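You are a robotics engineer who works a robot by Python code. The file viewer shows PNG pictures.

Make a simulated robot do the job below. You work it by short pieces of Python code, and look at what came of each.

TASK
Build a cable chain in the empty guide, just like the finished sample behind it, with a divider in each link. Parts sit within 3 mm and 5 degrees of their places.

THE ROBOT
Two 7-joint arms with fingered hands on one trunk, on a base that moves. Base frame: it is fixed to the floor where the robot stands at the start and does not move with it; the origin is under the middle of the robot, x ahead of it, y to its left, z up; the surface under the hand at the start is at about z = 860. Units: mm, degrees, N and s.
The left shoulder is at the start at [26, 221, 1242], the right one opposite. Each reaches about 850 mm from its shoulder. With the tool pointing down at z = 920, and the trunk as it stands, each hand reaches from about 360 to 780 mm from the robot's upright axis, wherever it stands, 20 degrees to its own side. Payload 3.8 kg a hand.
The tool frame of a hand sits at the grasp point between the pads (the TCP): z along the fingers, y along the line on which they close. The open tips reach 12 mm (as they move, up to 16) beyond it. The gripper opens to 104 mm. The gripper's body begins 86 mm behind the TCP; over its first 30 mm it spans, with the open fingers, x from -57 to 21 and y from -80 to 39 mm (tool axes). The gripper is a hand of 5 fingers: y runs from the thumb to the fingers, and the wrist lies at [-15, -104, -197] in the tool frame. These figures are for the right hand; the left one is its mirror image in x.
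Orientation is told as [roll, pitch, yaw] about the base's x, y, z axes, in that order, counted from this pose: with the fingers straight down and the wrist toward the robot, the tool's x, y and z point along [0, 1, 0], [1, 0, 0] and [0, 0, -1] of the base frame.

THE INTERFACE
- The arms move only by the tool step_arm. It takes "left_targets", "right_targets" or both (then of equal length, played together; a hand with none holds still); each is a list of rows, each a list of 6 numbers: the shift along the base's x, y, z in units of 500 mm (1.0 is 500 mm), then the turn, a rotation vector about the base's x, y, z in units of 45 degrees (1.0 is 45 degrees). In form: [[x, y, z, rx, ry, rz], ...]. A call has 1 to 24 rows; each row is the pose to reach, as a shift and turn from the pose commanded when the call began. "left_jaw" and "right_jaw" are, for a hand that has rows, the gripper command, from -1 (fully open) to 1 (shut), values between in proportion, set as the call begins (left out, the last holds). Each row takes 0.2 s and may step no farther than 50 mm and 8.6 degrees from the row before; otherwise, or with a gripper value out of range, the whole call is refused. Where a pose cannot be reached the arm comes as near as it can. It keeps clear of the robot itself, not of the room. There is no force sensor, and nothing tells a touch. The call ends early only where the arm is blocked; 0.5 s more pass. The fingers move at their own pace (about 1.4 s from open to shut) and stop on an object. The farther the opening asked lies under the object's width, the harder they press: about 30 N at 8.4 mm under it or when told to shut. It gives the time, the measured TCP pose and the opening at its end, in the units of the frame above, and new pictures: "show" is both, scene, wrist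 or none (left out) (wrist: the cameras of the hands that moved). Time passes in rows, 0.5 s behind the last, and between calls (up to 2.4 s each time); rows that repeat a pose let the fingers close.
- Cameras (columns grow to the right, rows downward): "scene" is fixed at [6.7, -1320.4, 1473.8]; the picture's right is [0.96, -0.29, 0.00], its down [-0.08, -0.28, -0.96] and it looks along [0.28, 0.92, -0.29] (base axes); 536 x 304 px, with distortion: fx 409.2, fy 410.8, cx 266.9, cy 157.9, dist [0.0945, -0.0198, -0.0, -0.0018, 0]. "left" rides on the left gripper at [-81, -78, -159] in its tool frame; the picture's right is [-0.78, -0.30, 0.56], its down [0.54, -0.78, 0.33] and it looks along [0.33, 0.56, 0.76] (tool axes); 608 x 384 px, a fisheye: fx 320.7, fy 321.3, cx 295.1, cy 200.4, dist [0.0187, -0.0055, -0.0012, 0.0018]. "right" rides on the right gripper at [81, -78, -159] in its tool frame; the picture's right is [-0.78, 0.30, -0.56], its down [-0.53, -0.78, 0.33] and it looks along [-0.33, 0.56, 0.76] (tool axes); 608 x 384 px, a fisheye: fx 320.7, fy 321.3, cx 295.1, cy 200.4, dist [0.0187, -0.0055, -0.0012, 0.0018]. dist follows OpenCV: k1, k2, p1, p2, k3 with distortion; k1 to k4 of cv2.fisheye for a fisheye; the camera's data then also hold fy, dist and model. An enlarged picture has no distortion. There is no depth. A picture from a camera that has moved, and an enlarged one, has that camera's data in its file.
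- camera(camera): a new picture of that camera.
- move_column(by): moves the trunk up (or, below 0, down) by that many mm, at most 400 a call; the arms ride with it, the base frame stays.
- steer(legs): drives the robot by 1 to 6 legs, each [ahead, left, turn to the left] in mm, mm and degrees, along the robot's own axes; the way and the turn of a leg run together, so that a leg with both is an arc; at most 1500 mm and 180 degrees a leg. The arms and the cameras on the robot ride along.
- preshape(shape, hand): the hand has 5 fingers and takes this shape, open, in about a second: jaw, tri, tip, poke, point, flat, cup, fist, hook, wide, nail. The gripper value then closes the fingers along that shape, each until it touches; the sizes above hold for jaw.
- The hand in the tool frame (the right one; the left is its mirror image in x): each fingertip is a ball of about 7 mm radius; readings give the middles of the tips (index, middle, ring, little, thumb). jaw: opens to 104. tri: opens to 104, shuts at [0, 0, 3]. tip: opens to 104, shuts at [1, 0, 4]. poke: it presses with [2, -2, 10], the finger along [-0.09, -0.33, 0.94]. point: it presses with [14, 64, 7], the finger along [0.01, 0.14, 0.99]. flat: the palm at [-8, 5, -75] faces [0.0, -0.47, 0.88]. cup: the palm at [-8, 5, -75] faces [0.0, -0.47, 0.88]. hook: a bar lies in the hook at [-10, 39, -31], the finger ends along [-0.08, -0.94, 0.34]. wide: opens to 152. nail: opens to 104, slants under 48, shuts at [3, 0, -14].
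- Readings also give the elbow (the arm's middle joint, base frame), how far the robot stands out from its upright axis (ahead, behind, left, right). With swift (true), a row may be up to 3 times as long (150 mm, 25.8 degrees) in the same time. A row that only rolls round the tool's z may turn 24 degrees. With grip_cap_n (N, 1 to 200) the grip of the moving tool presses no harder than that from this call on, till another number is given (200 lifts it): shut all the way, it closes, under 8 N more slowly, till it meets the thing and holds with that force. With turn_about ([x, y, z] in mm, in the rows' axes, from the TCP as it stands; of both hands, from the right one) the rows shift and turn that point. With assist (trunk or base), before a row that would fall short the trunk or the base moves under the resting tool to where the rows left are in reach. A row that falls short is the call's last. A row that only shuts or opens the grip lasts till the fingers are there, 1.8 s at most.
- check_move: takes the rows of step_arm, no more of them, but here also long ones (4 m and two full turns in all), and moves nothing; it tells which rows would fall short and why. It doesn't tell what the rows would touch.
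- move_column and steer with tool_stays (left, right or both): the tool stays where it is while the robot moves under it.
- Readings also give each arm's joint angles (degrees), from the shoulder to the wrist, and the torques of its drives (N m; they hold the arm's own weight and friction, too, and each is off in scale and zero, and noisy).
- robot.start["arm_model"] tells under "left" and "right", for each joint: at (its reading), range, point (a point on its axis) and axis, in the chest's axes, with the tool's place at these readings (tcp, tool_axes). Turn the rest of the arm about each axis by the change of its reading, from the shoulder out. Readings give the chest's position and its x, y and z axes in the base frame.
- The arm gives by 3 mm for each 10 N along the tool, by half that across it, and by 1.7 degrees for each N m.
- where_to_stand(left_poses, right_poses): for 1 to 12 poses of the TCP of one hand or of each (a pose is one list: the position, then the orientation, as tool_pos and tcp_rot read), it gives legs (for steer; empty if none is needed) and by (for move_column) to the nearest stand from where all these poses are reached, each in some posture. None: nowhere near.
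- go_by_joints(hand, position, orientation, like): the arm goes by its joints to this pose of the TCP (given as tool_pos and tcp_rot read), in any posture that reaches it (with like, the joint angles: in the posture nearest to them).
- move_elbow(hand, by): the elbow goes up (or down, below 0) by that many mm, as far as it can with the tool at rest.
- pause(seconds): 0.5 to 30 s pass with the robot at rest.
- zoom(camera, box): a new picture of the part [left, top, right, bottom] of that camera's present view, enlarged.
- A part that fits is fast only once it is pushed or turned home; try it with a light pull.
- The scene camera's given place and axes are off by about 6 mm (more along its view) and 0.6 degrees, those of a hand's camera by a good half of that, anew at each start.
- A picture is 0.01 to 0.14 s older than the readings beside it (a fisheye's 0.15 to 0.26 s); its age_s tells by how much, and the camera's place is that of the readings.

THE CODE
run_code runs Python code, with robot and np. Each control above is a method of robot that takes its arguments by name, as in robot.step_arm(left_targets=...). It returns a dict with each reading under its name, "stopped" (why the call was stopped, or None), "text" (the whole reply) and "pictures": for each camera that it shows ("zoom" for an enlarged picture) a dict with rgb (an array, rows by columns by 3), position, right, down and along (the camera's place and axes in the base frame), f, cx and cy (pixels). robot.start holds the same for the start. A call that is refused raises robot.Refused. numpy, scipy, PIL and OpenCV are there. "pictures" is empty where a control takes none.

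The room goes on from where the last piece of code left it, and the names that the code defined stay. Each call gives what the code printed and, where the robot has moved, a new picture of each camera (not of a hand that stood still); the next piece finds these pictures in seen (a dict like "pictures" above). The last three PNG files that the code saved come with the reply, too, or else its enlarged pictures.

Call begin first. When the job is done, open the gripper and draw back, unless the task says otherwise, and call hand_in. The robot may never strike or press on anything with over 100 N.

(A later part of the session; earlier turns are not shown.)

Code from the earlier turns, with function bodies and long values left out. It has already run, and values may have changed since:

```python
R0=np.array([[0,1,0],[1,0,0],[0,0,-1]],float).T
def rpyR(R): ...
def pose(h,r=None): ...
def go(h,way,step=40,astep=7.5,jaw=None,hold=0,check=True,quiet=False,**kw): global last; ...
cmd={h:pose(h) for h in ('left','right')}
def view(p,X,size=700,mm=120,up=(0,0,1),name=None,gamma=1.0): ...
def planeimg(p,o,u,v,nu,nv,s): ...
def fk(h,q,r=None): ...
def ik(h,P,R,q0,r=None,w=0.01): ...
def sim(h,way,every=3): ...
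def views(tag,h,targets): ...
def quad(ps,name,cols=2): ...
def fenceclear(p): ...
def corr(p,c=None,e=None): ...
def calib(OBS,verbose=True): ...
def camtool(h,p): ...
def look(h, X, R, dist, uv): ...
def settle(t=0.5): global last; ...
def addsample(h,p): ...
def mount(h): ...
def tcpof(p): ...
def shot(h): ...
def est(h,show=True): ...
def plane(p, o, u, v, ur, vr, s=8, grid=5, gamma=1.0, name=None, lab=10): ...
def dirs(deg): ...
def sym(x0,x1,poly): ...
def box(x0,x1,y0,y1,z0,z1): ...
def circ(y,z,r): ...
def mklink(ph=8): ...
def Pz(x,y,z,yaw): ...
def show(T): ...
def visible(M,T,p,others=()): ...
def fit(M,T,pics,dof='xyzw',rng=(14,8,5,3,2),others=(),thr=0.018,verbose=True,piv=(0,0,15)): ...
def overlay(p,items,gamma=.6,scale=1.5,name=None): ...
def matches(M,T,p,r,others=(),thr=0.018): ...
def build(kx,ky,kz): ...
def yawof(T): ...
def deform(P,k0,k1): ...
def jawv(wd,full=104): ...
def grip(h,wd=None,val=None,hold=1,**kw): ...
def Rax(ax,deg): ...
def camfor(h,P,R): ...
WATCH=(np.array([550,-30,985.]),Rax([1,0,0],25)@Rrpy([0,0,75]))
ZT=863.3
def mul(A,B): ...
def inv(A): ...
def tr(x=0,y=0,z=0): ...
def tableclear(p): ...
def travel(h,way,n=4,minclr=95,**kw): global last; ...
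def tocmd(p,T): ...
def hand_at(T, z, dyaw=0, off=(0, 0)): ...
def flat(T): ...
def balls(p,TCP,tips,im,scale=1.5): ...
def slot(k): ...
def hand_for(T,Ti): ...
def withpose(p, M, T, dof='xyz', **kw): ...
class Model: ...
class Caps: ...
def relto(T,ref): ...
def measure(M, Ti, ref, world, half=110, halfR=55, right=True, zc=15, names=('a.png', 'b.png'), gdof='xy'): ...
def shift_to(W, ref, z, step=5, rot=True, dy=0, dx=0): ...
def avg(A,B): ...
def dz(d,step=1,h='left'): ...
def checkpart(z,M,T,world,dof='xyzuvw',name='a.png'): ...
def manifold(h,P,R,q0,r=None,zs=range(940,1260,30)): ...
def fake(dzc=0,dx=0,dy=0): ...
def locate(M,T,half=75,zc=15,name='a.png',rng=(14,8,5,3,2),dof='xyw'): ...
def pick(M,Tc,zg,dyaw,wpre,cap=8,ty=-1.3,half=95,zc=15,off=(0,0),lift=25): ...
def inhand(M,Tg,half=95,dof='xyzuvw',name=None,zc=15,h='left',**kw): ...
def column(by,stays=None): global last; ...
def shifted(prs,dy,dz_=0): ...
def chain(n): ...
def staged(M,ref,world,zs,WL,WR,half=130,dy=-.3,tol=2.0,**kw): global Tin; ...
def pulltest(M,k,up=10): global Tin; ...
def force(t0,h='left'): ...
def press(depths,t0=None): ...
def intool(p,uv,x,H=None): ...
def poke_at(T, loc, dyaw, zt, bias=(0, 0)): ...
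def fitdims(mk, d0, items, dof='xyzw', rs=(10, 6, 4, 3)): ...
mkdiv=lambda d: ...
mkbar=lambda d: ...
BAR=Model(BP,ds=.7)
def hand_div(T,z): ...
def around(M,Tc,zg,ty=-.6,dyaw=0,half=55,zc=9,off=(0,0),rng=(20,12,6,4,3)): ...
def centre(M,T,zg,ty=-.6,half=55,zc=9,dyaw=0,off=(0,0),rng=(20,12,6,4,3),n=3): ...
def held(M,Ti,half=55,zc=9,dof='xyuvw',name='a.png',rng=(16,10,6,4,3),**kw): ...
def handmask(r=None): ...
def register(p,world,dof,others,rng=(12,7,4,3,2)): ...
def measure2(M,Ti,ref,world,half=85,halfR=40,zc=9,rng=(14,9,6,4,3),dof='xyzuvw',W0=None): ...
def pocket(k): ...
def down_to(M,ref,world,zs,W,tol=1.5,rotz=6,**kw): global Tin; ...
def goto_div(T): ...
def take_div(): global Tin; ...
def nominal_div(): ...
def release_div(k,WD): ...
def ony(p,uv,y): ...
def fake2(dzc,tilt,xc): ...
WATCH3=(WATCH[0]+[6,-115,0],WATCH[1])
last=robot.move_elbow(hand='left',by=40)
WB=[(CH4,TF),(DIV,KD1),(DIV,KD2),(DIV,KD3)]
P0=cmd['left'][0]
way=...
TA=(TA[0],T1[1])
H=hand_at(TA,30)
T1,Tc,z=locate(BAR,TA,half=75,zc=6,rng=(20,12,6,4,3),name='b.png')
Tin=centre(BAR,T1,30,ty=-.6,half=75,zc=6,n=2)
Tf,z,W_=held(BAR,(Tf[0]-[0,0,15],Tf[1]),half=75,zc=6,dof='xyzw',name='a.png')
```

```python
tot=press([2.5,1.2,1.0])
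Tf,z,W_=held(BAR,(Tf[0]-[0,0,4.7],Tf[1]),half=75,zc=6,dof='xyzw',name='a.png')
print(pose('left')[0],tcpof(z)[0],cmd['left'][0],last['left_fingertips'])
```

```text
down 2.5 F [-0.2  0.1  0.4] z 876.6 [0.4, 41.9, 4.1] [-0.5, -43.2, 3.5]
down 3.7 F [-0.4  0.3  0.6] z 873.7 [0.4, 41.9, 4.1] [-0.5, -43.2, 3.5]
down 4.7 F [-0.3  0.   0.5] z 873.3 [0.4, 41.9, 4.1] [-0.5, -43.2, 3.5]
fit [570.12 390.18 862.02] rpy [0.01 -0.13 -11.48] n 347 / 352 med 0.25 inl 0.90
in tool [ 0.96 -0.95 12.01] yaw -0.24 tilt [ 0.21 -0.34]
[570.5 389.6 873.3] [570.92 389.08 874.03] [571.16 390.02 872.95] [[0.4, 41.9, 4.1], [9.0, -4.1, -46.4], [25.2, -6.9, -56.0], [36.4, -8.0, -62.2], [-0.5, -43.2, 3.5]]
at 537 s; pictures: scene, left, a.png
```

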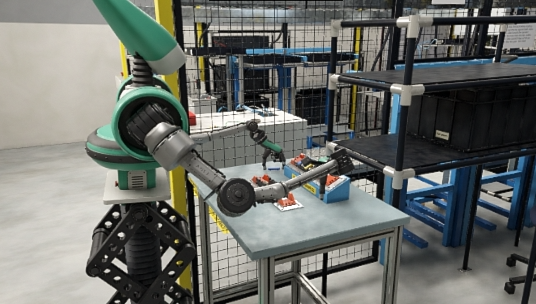

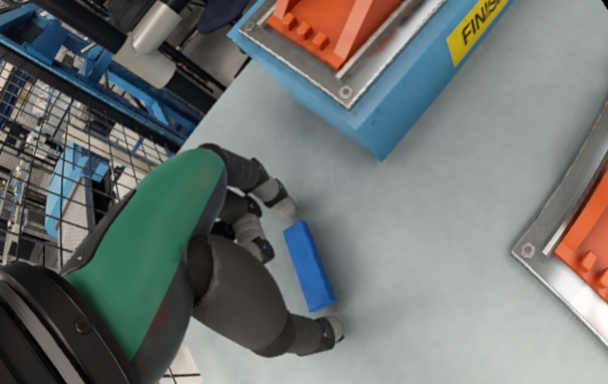

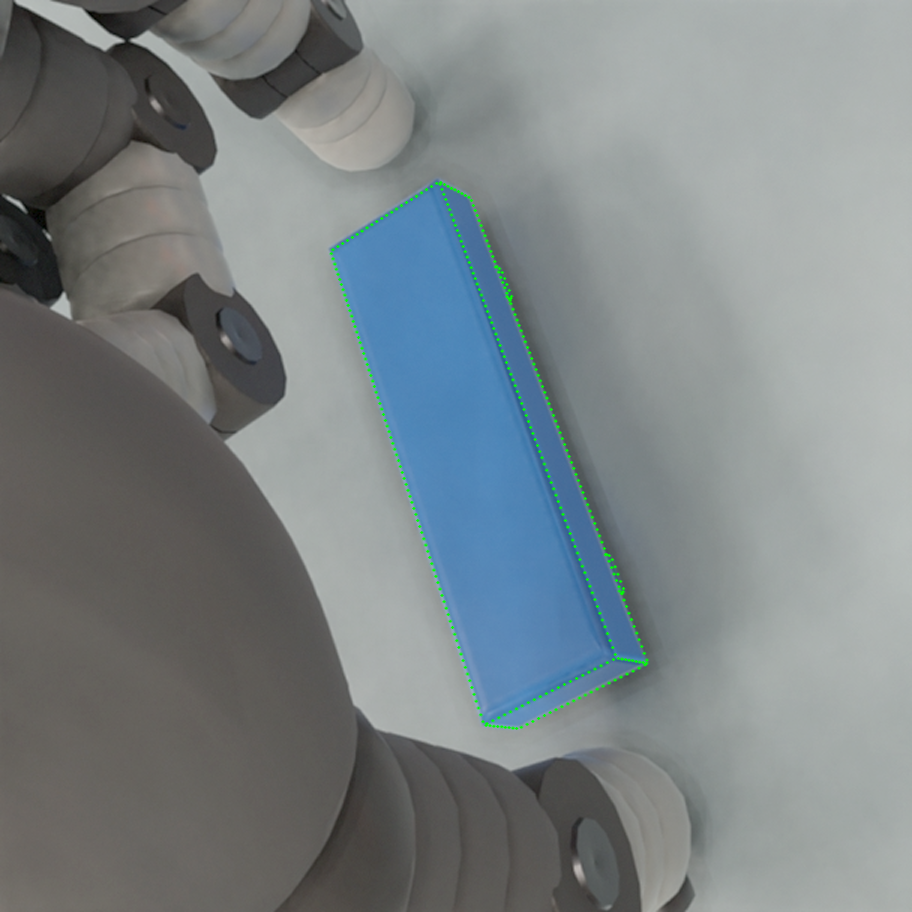

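```python
t0=np.array(last['left_joint torques'])
P,R=cmd['left']; go('left',[(P+R@[.6,0,1.0],R)],quiet=True); settle(); print(force(t0),last['left_fingertips'])
grip('left',61,grip_cap_n=5); print(force(t0))
Tf,z,W_=held(BAR,(Tf[0]-[0,0,1],Tf[1]),half=75,zc=6,dof='xyzw',name='b.png')
grip('left',51,hold=4); print(force(t0))
Tin,z,W_=held(BAR,Tf,half=75,zc=6,dof='xyzw',name='a.png')
```

```text
[0.   0.14 0.21] [[0.4, 41.9, 4.1], [9.0, -4.1, -46.4], [25.2, -6.9, -56.0], [36.4, -8.0, -62.2], [-0.5, -43.2, 3.5]]
w 60.4 [[-0.1, 37.3, 4.3], [9.0, -4.1, -46.4], [24.6, -7.4, -55.2], [36.1, -7.9, -61.1], [-0.1, -38.4, 2.8]]
[-0.09  0.24  0.86]
fit [570.46 390.59 862.41] rpy [-0.01 -0.22 -11.48] n 336 / 341 med 0.28 inl 0.88
in tool [ 0.01 -0.96 11.12] yaw -0.28 tilt [ 0.21 -0.34]
w 52.1 [[0.4, 33.5, 4.1], [8.9, -2.9, -53.3], [24.9, -5.2, -61.9], [36.0, -6.8, -67.5], [0.2, -34.3, 2.9]]
[-0.01 -0.36  1.32]
fit [571.73 389.87 863.26] rpy [-0.01 -0.23 -11.24] n 305 / 308 med 0.21 inl 0.94
in tool [-0.31  0.32 10.49] yaw -0.01 tilt [ 0.21 -0.34]
at 541 s; pictures: scene, left, b.png, a.png
```

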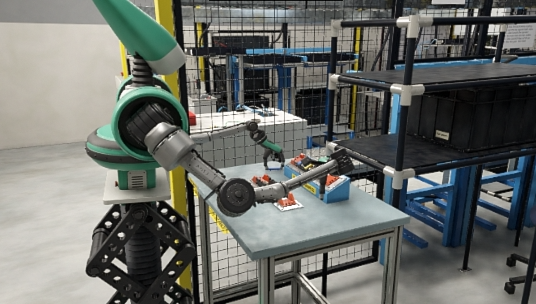

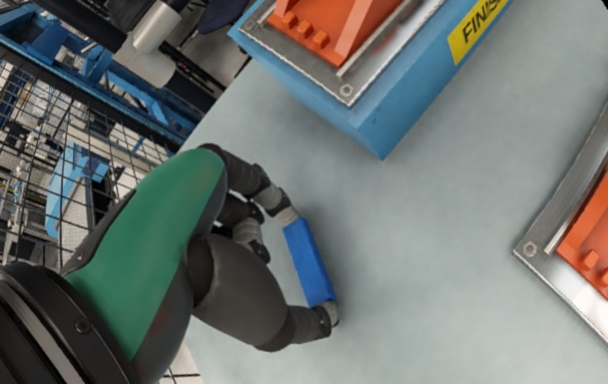

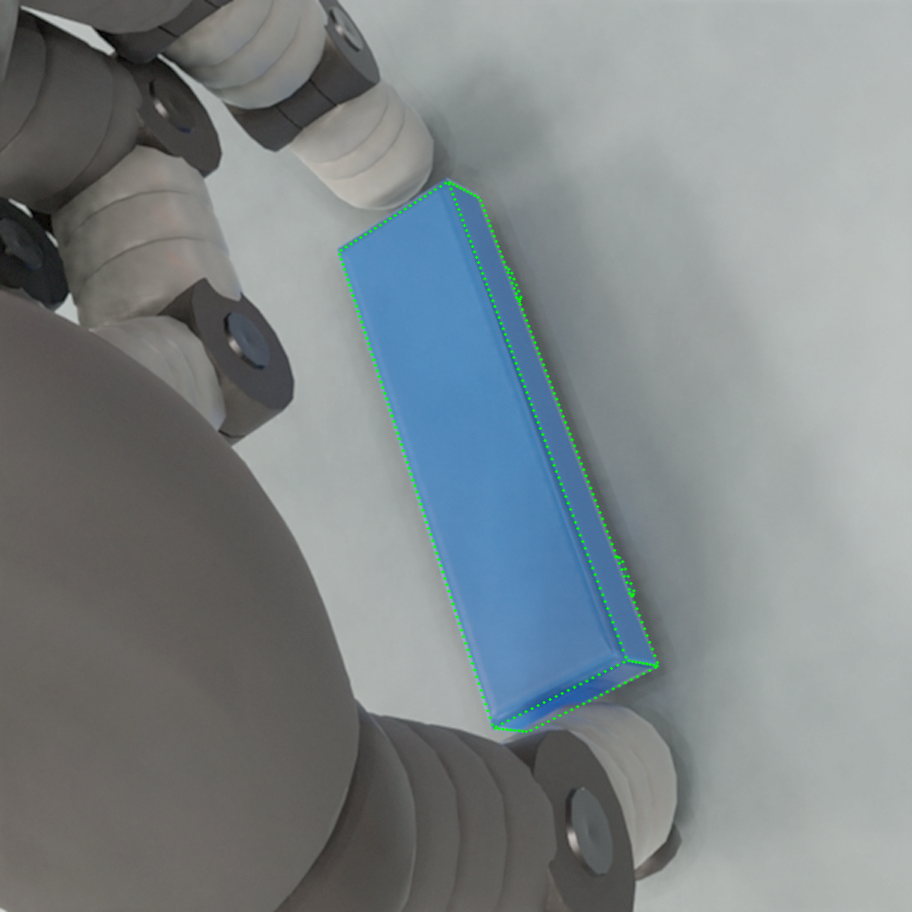

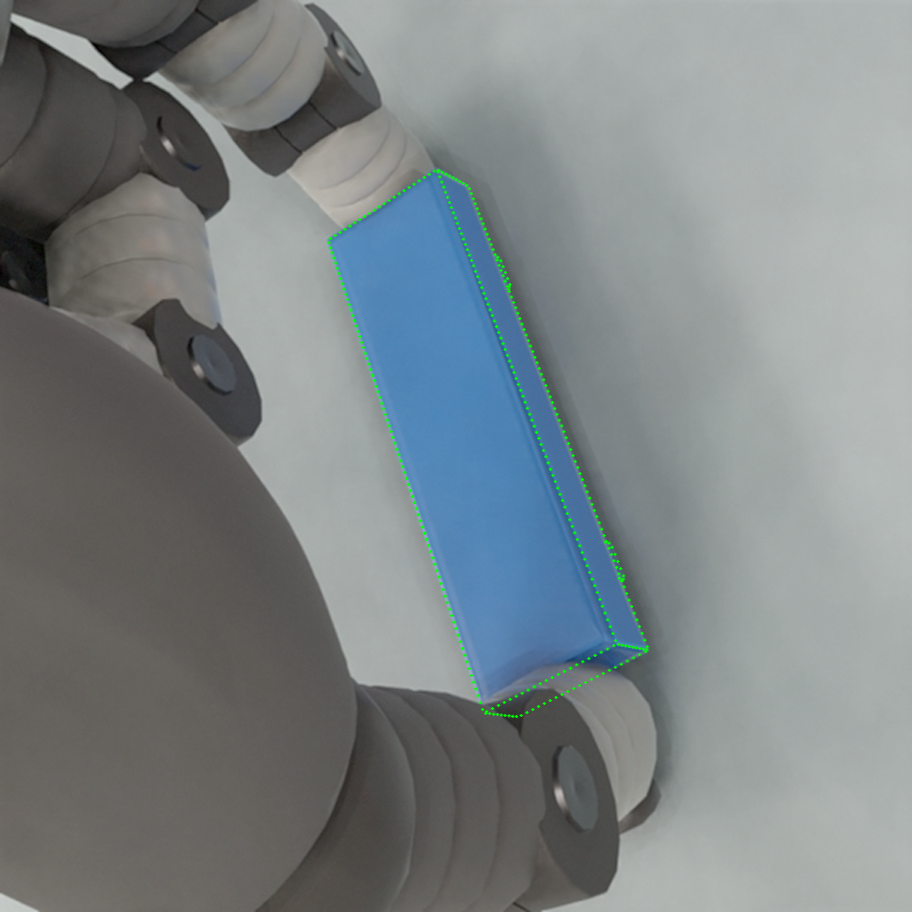

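```python
dz(5,step=2.5); dz(15,step=5); print(last['left_gripper_width'],last['left_fingertips'])
Tin,z,W_=held(BAR,Tin,half=75,zc=6,dof='xyzuvw',name='a.png')
last=robot.pause(seconds=2)
Tin,z,W_=held(BAR,Tin,half=75,zc=6,dof='xyzuvw',name='b.png'); print(last['left_gripper_width'])
```

```text
52.1 [[0.4, 33.5, 4.1], [9.2, -3.5, -54.5], [24.9, -5.2, -61.9], [36.0, -6.8, -67.5], [0.2, -34.3, 2.9]]
fit [572.98 391.35 879.55] rpy [2.24 -2.35 -12.10] n 295 / 296 med 0.12 inl 0.96
in tool [ 1.51  1.95 13.55] yaw -0.96 tilt [ 2.34 -2.68]
fit [573.32 391.52 879.99] rpy [2.24 -1.75 -13.24] n 297 / 297 med 0.13 inl 0.95
in tool [ 1.62  2.07 13.59] yaw -2.09 tilt [ 2.35 -2.08]
52.0
at 546 s; pictures: scene, left, a.png, b.png
```

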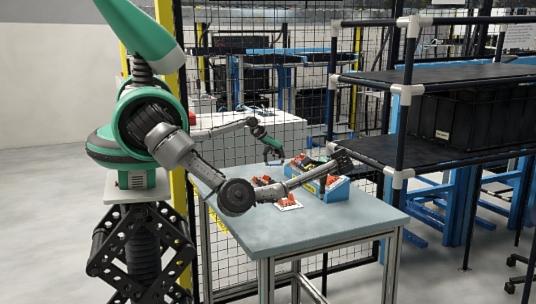

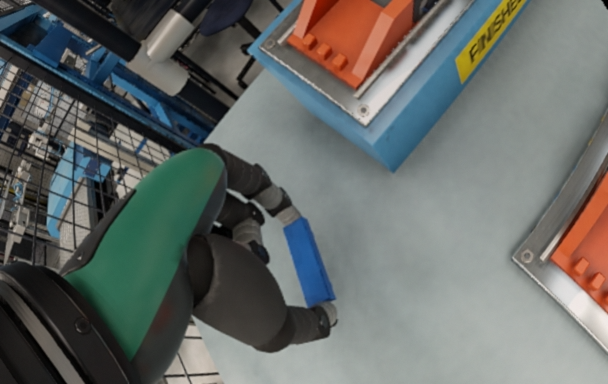

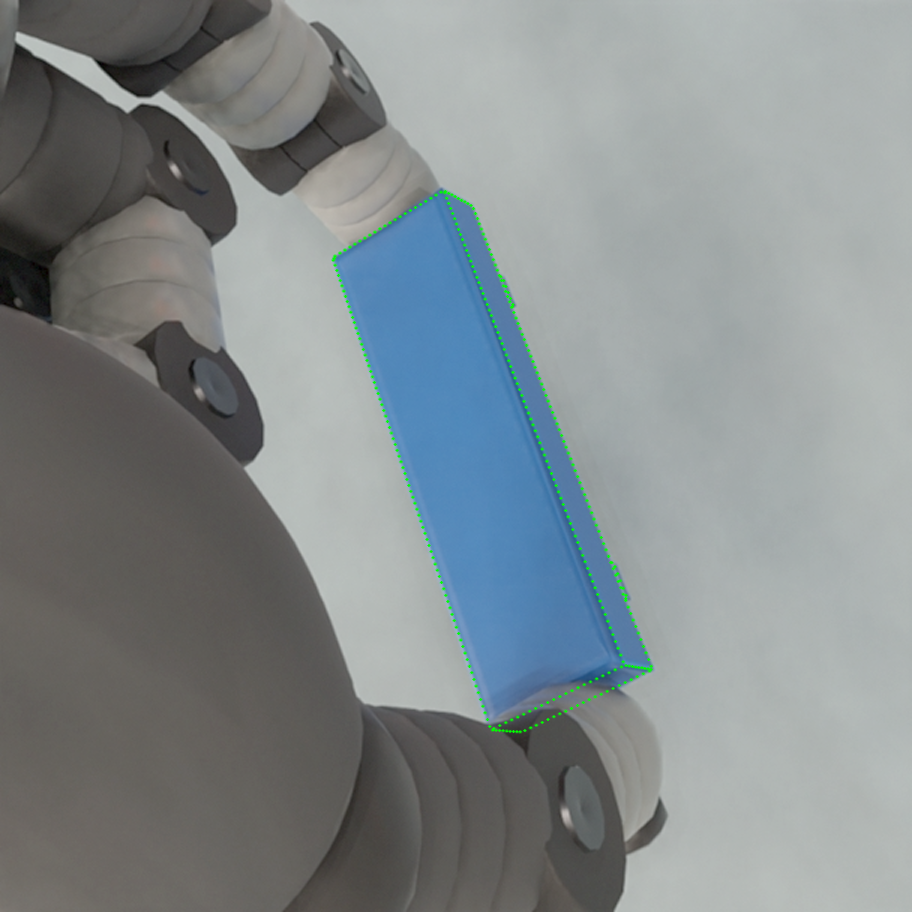

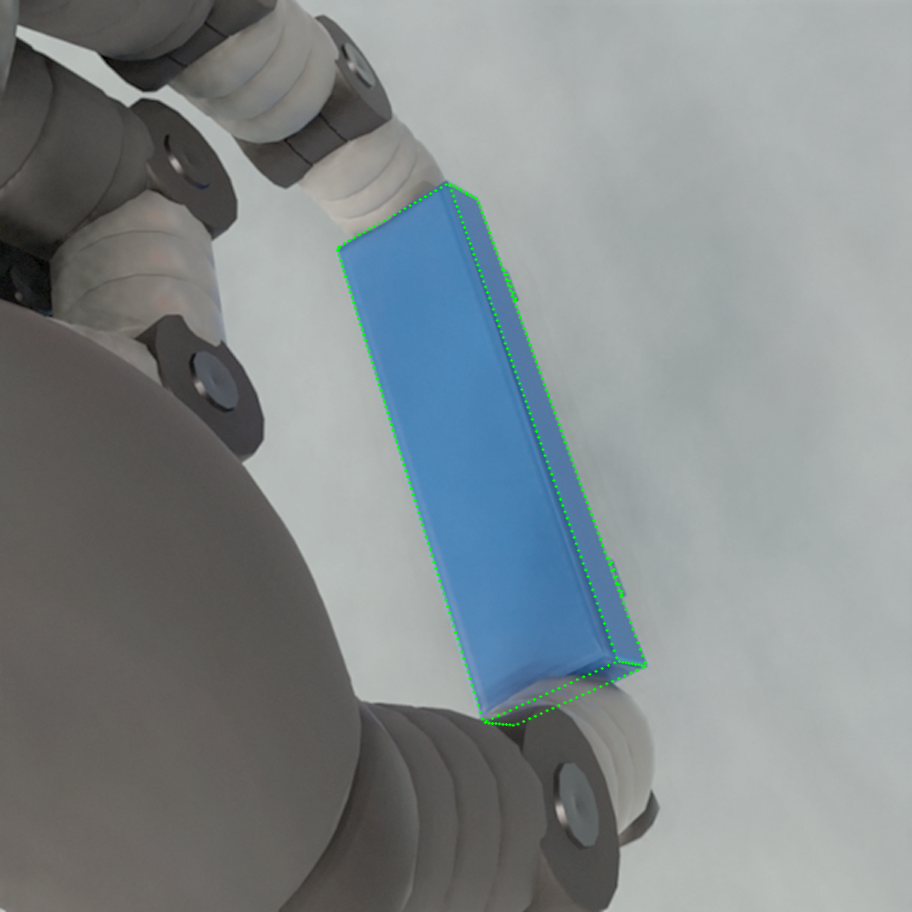

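```python
dz(-16.5,step=6)
for i in range(4):
    Tin,z,W_=held(BAR,Tin,half=75,zc=6,dof='xyuvw',name='a.png'); print(last['clock'],last['left_gripper_width'],last['left_fingertips'][0],last['left_fingertips'][4])
    if i<3: last=robot.pause(seconds=1.5)
```

```text
fit [572.99 391.45 863.99] rpy [-0.24 -2.96 -12.08] n 295 / 300 med 0.51 inl 0.90
in tool [ 1.14  2.1  13.6 ] yaw -0.79 tilt [-0.07 -3.23]
547.8 51.9 [0.4, 33.5, 4.1] [0.2, -34.3, 2.9]
fit [572.95 391.40 864.09] rpy [-0.25 -2.46 -12.64] n 296 / 300 med 0.50 inl 0.91
in tool [ 0.96  2.1  13.6 ] yaw -1.34 tilt [-0.08 -2.73]
549.3 52.1 [0.4, 33.5, 4.1] [0.2, -34.3, 2.9]
fit [572.96 391.27 864.09] rpy [-0.33 -2.48 -12.64] n 295 / 300 med 0.49 inl 0.91
in tool [ 0.95  2.11 13.6 ] yaw -1.35 tilt [-0.16 -2.75]
550.8 52.1 [0.4, 33.5, 4.1] [0.2, -34.3, 2.9]
fit [573.05 391.41 864.09] rpy [-0.25 -2.65 -12.23] n 289 / 295 med 0.54 inl 0.92
in tool [ 1.1   2.17 13.6 ] yaw -0.93 tilt [-0.08 -2.92]
552.3 51.5 [0.4, 33.5, 4.1] [-0.1, -33.7, 3.1]
at 552 s; pictures: scene, left, a.png
```

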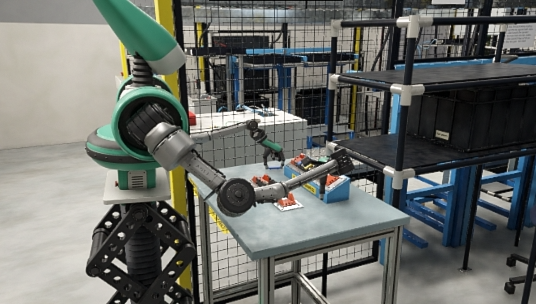

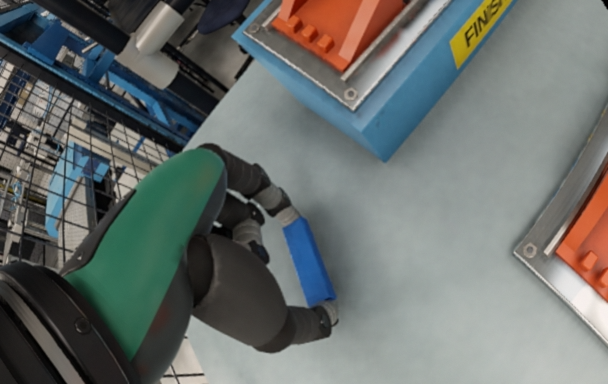

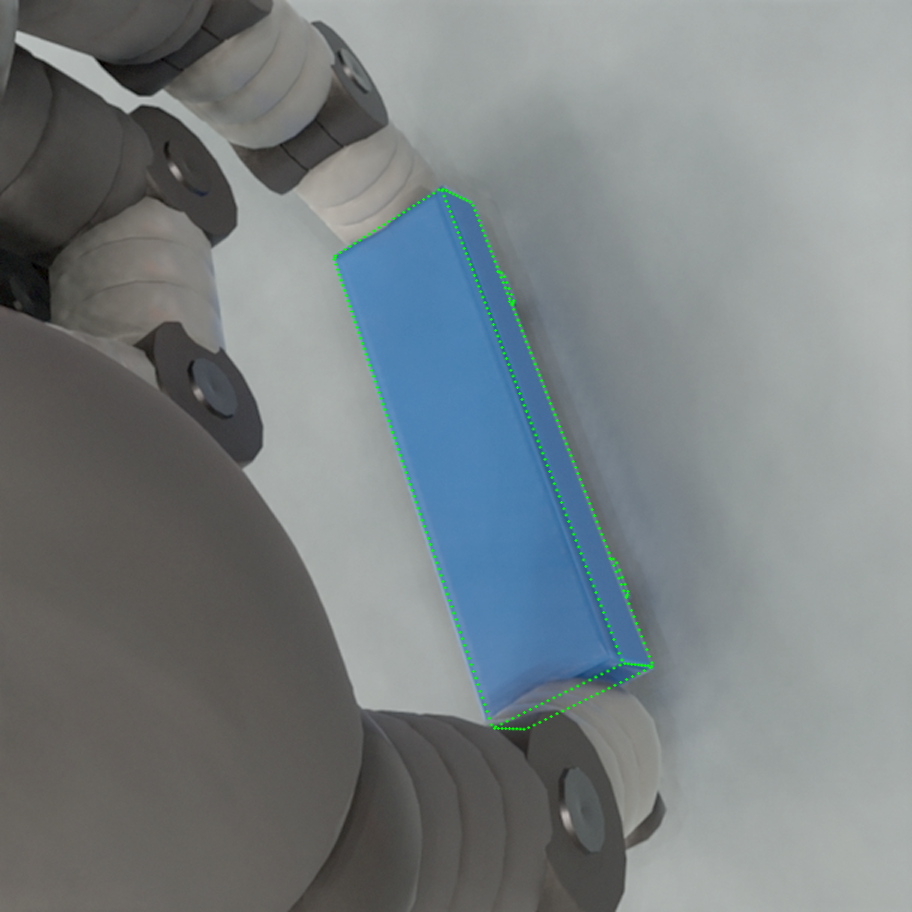

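```python
dz(8,step=4)
Tin=(np.array([-.2,.3,10.8]),Tin[1])
for i in range(5):
    Tin,z,W_=held(BAR,Tin,half=75,zc=6,dof='xyuvw',name='a.png'); print(last['clock'],last['left_gripper_width'],last['left_fingertips'][0],last['left_fingertips'][4])
    if i<4: last=robot.pause(seconds=1.5)
```

```text
fit [570.47 389.59 874.41] rpy [-0.74 -0.14 -10.77] n 305 / 307 med 0.65 inl 0.81
in tool [-0.5   0.39 10.81] yaw 0.49 tilt [-0.67 -0.5 ]
553.6 52.1 [0.4, 33.5, 4.1] [-0.1, -33.7, 3.1]
fit [570.45 389.50 874.29] rpy [-0.12 -0.10 -10.92] n 305 / 307 med 0.60 inl 0.84
in tool [-0.46  0.37 10.81] yaw 0.36 tilt [-0.04 -0.46]
555.1 52.1 [0.4, 33.5, 4.1] [-0.1, -33.7, 3.1]
fit [570.81 390.22 874.29] rpy [0.73 0.36 -12.15] n 304 / 309 med 0.58 inl 0.86
in tool [ 0.32  0.58 10.8 ] yaw -0.88 tilt [0.81 0.  ]
556.6 52.1 [0.4, 33.5, 4.1] [1.1, -34.0, 2.1]
fit [570.65 389.82 874.29] rpy [0.13 0.05 -11.53] n 305 / 310 med 0.60 inl 0.86
in tool [-0.1  0.5 10.8] yaw -0.25 tilt [ 0.21 -0.31]
558.1 52.1 [0.4, 33.5, 4.1] [0.8, -33.9, 2.8]
fit [570.71 389.97 874.29] rpy [1.12 0.24 -11.71] n 307 / 309 med 0.54 inl 0.94
in tool [ 0.05  0.53 10.8 ] yaw -0.44 tilt [ 1.2  -0.12]
559.6 52.1 [0.4, 33.5, 4.1] [0.8, -33.9, 2.8]
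at 560 s; pictures: scene, left, a.png
```

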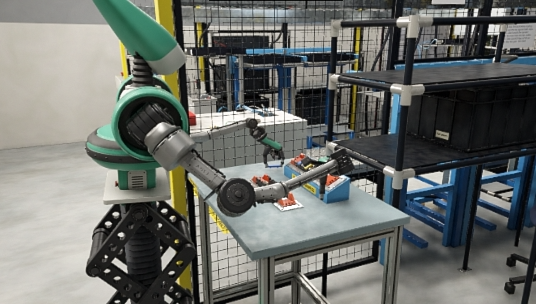

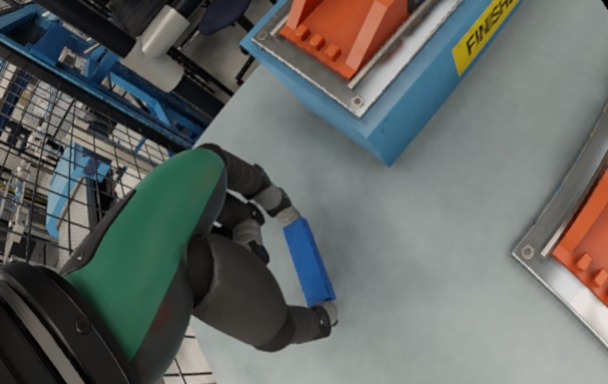

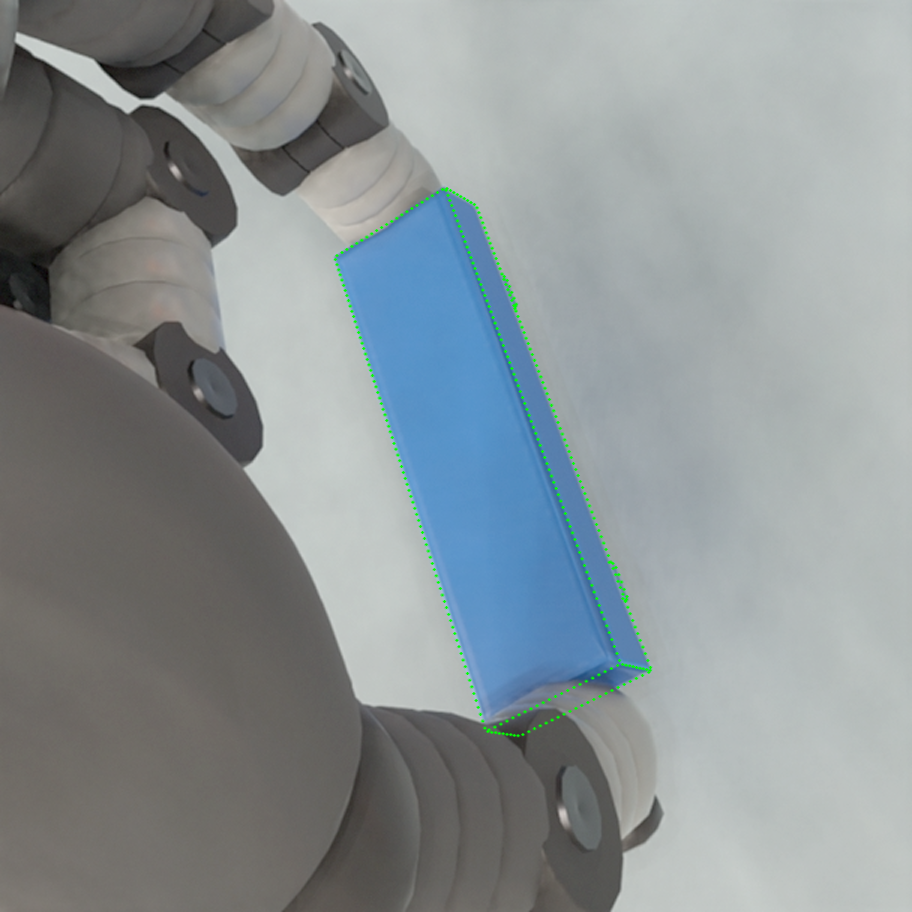

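```python
print(WATCH,WATCH3)
def notch(k): return mul(slot(k),tr(0,-.2,19.6))
Tin=(np.array([0,.5,10.8]),R0.T@Rax([0,0,1],-.3))
P0=cmd['left'][0]
H=hand_for(mul(notch(1),tr(0,0,35)),Tin); print(H[0],rpyR(H[1]))
travel('left',[(np.array([P0[0]-5,P0[1],935]),[0,0,-11]),(np.array([500,350,945.]),[0,0,0]),(np.array([470,230,945.]),[0,0,7]),H],n=3,minclr=100,step=25)
print(last['left_gripper_width'])
travel('right',[WATCH],n=6) if False else go('right',[WATCH]); settle()
Tin,W=measure2(BAR,Tin,notch(1),WB,half=95,halfR=45,zc=6)
```

```text
(array([550., -30., 985.]), array([[-0.97,  0.26,  0.  ],
       [ 0.23,  0.88,  0.42],
       [ 0.11,  0.41, -0.91]])) (array([ 556., -145.,  985.]), array([[-0.97,  0.26,  0.  ],
       [ 0.23,  0.88,  0.42],
       [ 0.11,  0.41, -0.91]]))
[467.55 184.1  934.8 ] [0.   0.   7.16]
left t=565.5 pos [467.8, 183.5, 936.9] rot [-0.3, 0.0, 7.5] w 52.1 q [16.2, 26.9, -20.4, 121.9, 10.5, -91.4, 36.3] stopped None
   err [ 0.25 -0.6   2.1 ] [-0.3  -0.04  0.34] elbow [114.9, 342.1, 987.1] clr 178 127
52.1
right t=566.5 pos [548.6, -30.7, 987.2] rot [6.8, -23.8, 73.4] w 103.6 q [44.0, 18.2, -25.1, 76.3, 83.1, -74.5, -51.7] stopped None
   err [-1.4 -0.7  2.2] [-0.3   0.01 -0.16]
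fit [468.83 183.12 928.03] rpy [1.97 0.31 7.41] n 645 / 646 med 0.34 inl 0.90
OFF [ 0.65 -1.12 39.03] [1.97 0.32 0.55]  in tool [-0.68 -0.16  9.01]
at 567 s; pictures: scene, right, left, a.png, b.png
```

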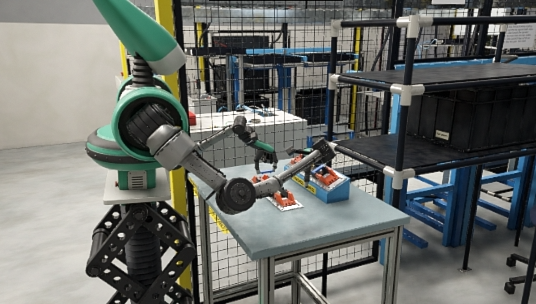

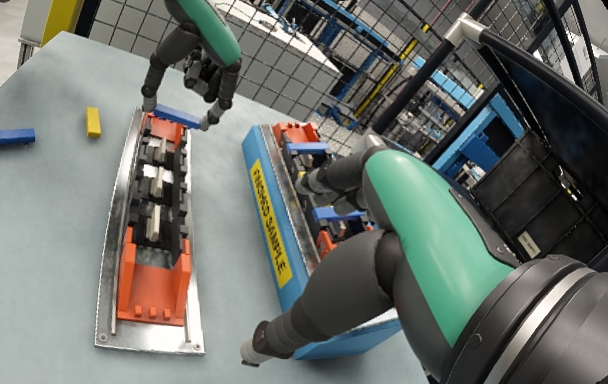

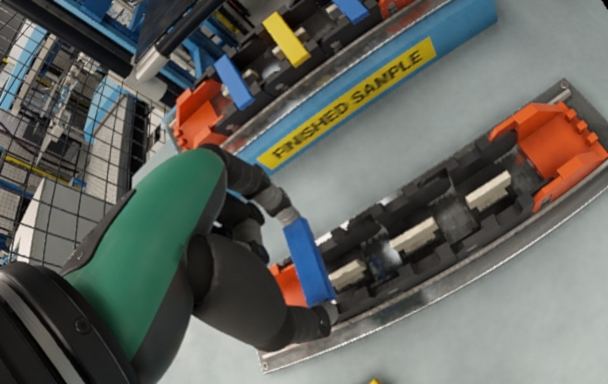

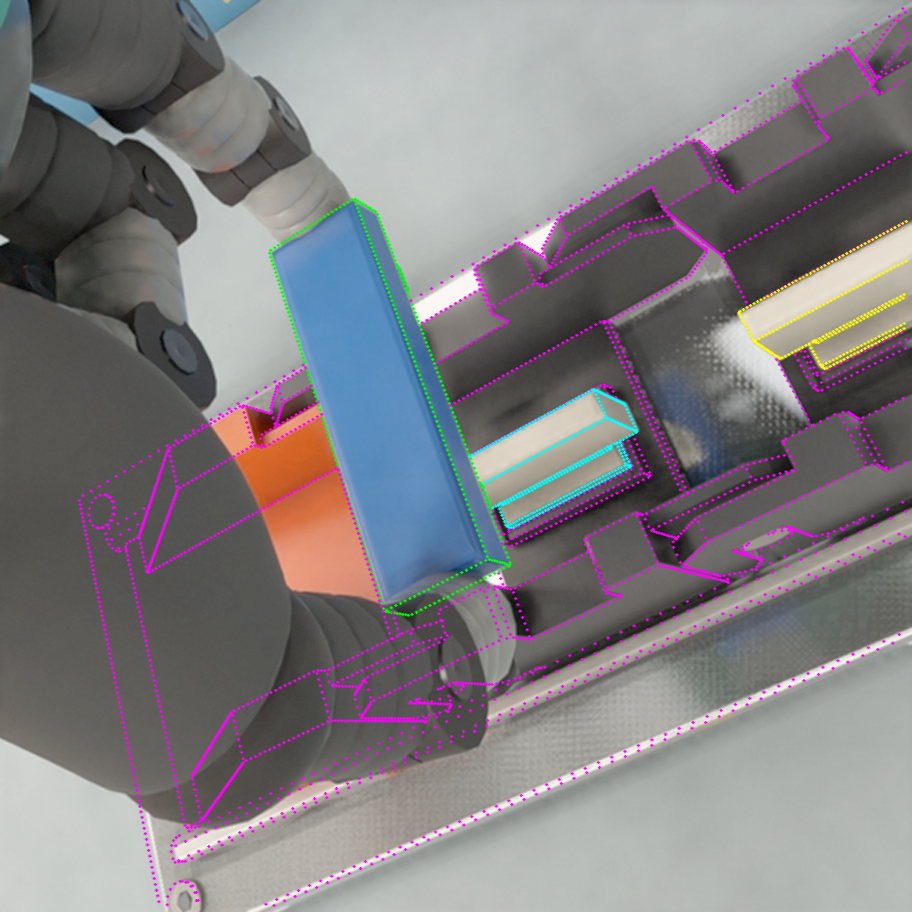

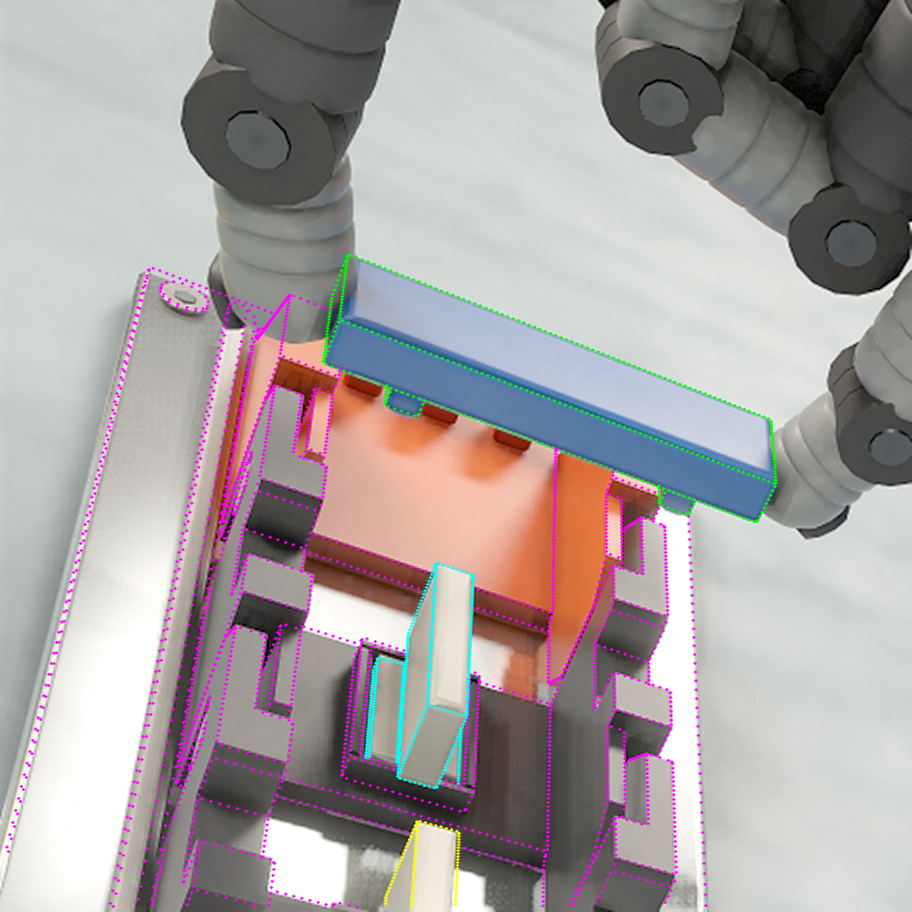

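```python
last=robot.move_elbow(hand='left',by=35); settle(); print(last['left_elbow'])
KW=dict(half=95,halfR=45,zc=6)
Tin,W=measure2(BAR,Tin,notch(1),WB,**KW)
W=down_to(BAR,notch(1),WB,[20,11.5],W,tol=2,**KW)
```

```text
[123.2, 389.6, 1024.8]
fit [468.92 183.39 928.03] rpy [2.06 0.27 7.35] n 640 / 644 med 0.29 inl 0.92
OFF [ 0.77 -0.87 39.03] [2.06 0.28 0.49]  in tool [-0.63 -0.1   9.15]
w 51.2 elbow [120.2, 393.3, 1024.5]
fit [467.34 182.60 907.44] rpy [-0.10 0.63 6.98] n 637 / 640 med 0.29 inl 0.87
OFF [-0.9  -1.46 18.44] [-0.1   0.63  0.12]  in tool [-1.03 -0.43  8.57]
w 52.0 elbow [113.8, 394.2, 1019.8]
fit [467.07 184.82 900.79] rpy [0.13 -0.33 6.90] n 640 / 643 med 0.41 inl 0.89
OFF [-0.89  0.77 11.79] [ 0.13 -0.33  0.05]  in tool [-0.52 -0.17  9.52]
at 575 s; pictures: scene, left, a.png, b.png
```

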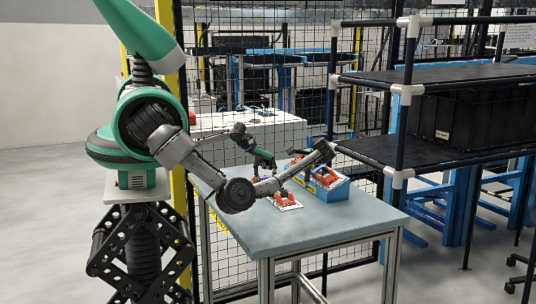

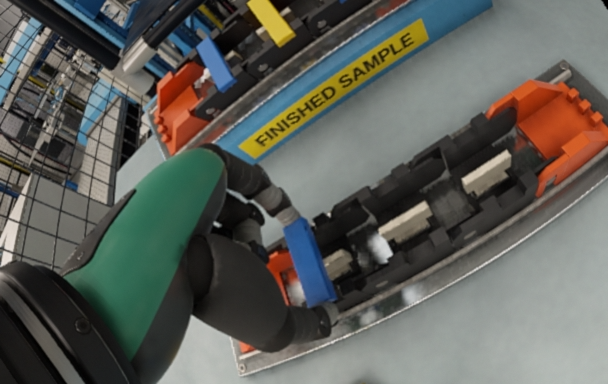

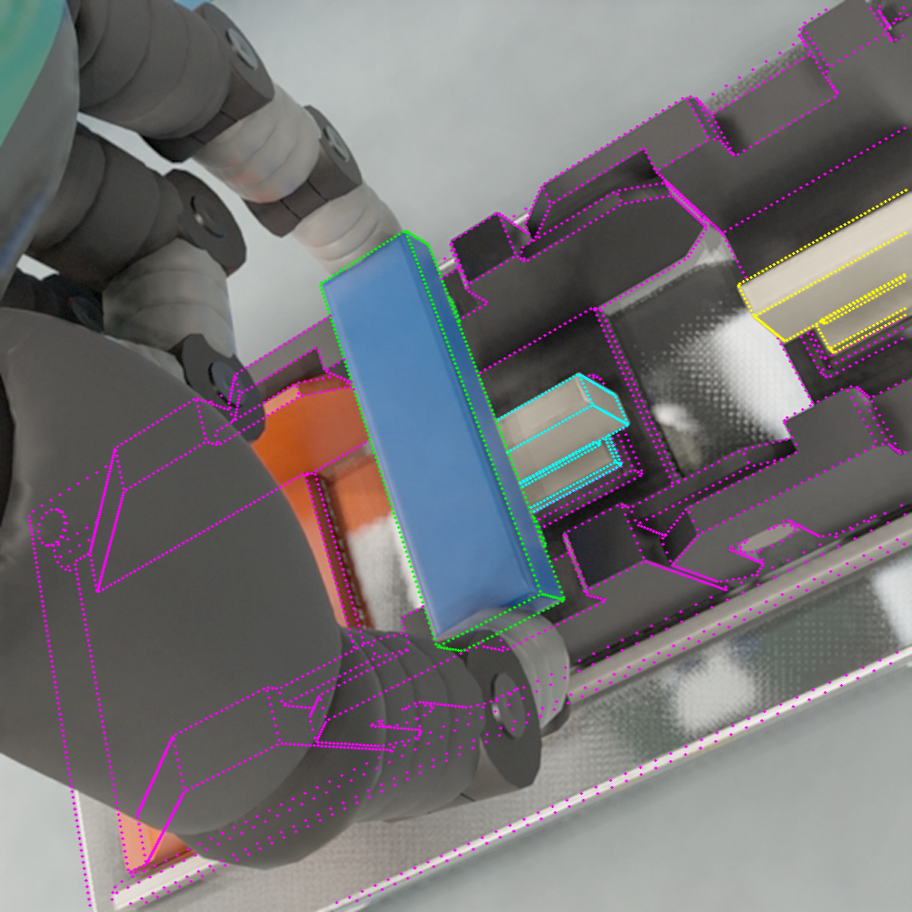

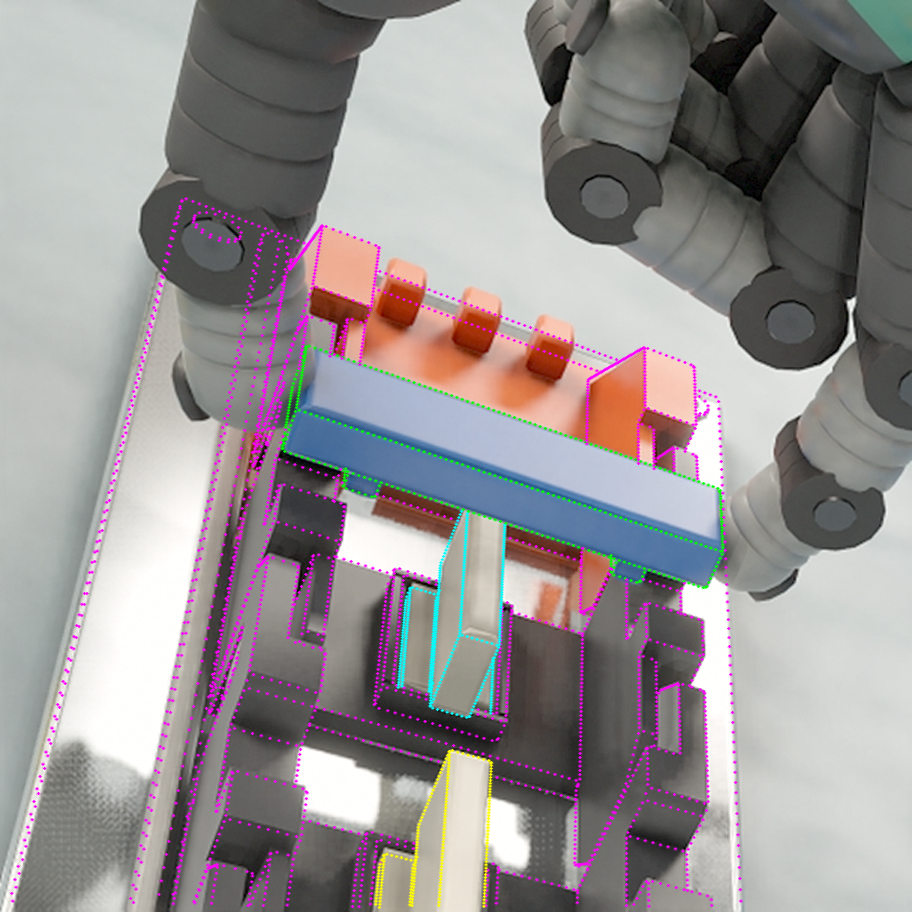

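```python
def creep(M,ref,world,zs,W,tol=1.0,gain=.6,**kw):
    global Tin
    for zt in zs:
        o=relto(W,ref)[0]
        P,R=cmd['left']; d=ref[1]@np.array([-gain*o[0],-gain*o[1],0]); dzz=zt-o[2]
        go('left',[(P+d+[0,0,min(0,dzz)*.25],R),(P+d+[0,0,dzz],R)],step=2.5,quiet=True); settle()
        Tin,W=measure2(M,Tin,ref,world,**kw)
        o,r_=relto(W,ref); print('   w',last['left_gripper_width'],last['left_fingertips'][0],last['left_fingertips'][4])
        if np.abs(o[:2]).max()>tol or np.abs(r_).max()>4 or abs(o[2]-zt)>2: print('HALT'); break
    return W
W=creep(BAR,notch(1),WB,[9.2,6],W,tol=.9,**KW)
```

```text
fit [467.48 184.06 897.33] rpy [-0.11 -0.19 7.00] n 635 / 637 med 0.37 inl 0.89
OFF [-0.58 -0.04  8.33] [-0.11 -0.19  0.14]  in tool [-0.54 -0.07  9.53]
   w 52.0 [0.4, 33.5, 4.1] [0.0, -33.9, 2.5]
fit [468.17 184.55 896.07] rpy [1.16 -0.02 7.18] n 621 / 623 med 0.35 inl 0.87
OFF [0.17 0.37 7.07] [ 1.16 -0.02  0.32]  in tool [-0.97 -0.39  8.52]
   w 52.0 [0.4, 33.5, 4.1] [0.0, -33.9, 2.5]
at 577 s; pictures: scene, left, a.png, b.png
```

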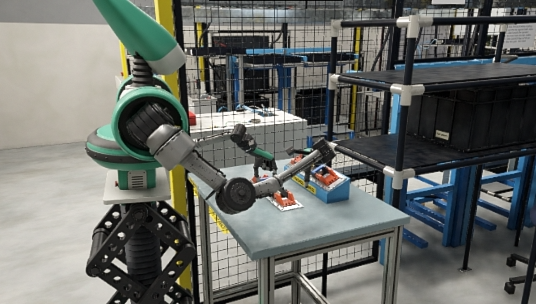

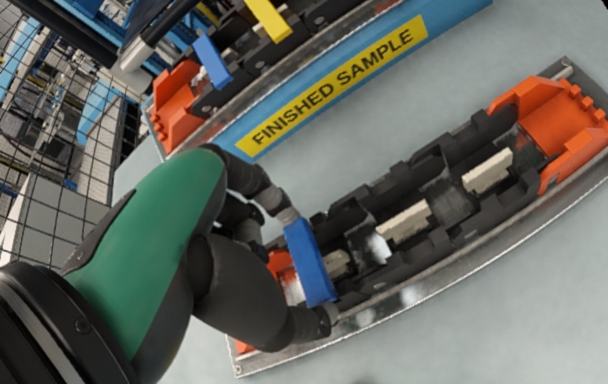

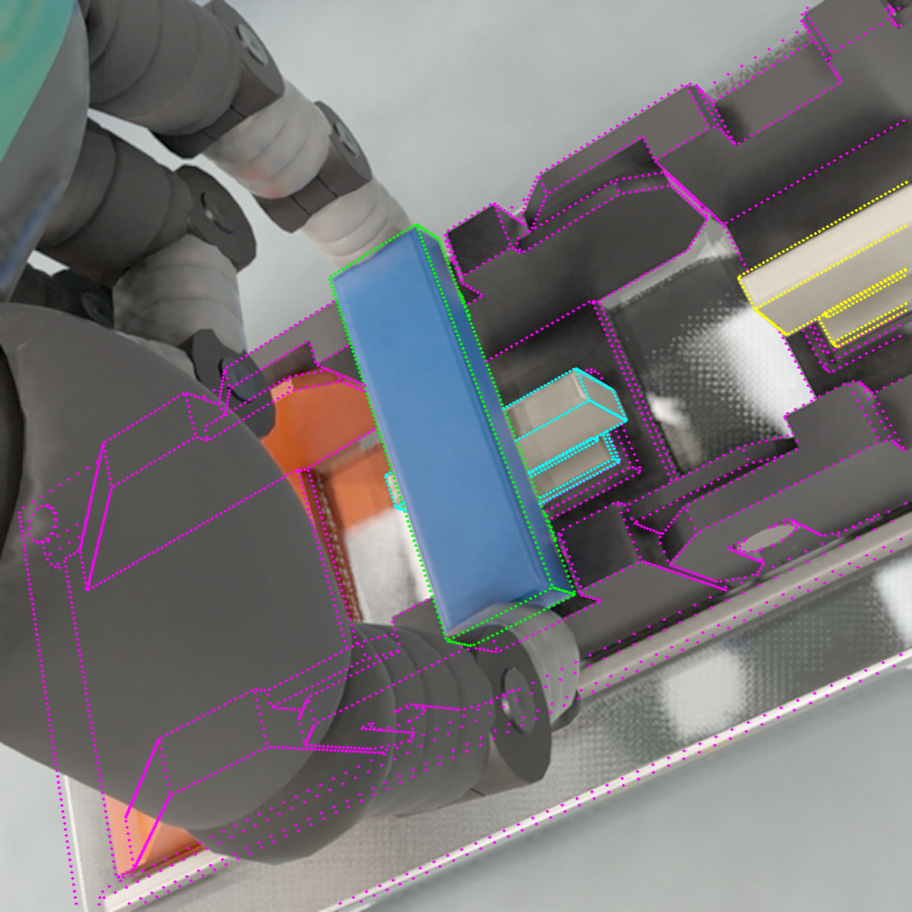

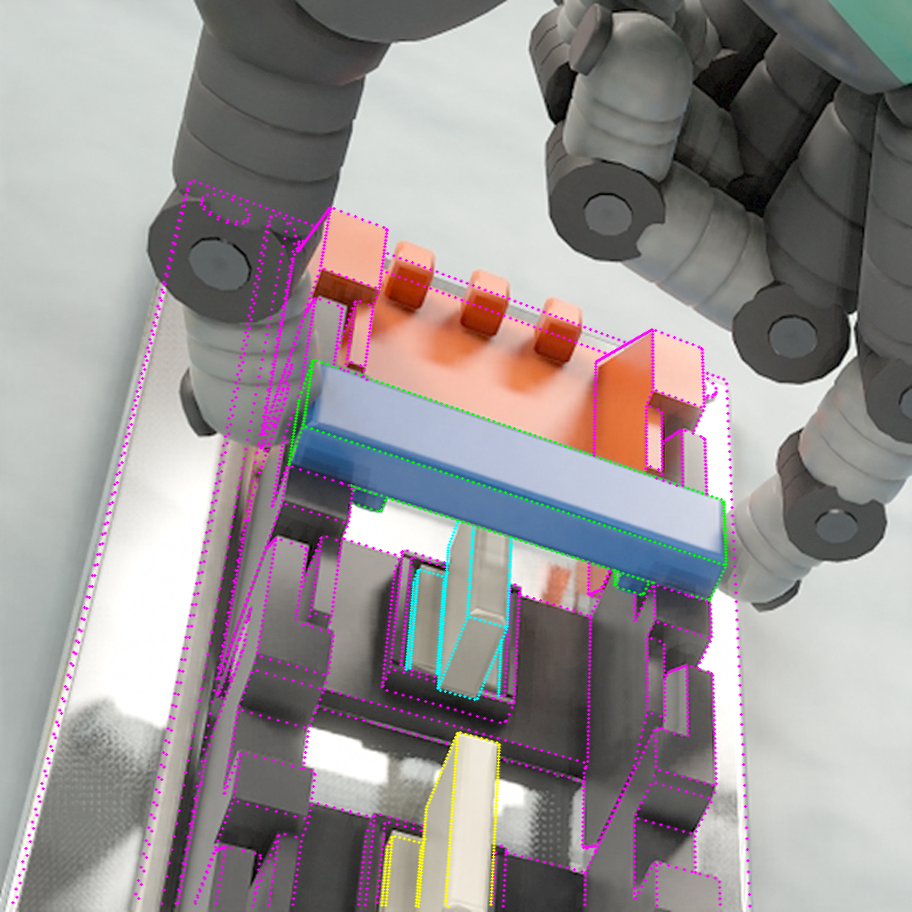

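```python
t0=np.array(last['left_joint torques'])
W=creep(BAR,notch(1),WB,[4.5],W,tol=.9,gain=.8,**KW); print(force(t0))
```

```text
fit [468.37 184.19 894.16] rpy [-0.18 -0.12 7.25] n 571 / 575 med 0.45 inl 0.87
OFF [ 0.32 -0.01  5.16] [-0.18 -0.12  0.39]  in tool [-1.11 -0.46  8.46]
   w 52.0 [0.4, 33.5, 4.1] [0.0, -33.9, 2.5]
[ 0.13  0.04 -0.39]
at 578 s; pictures: scene, a.png, b.png
```

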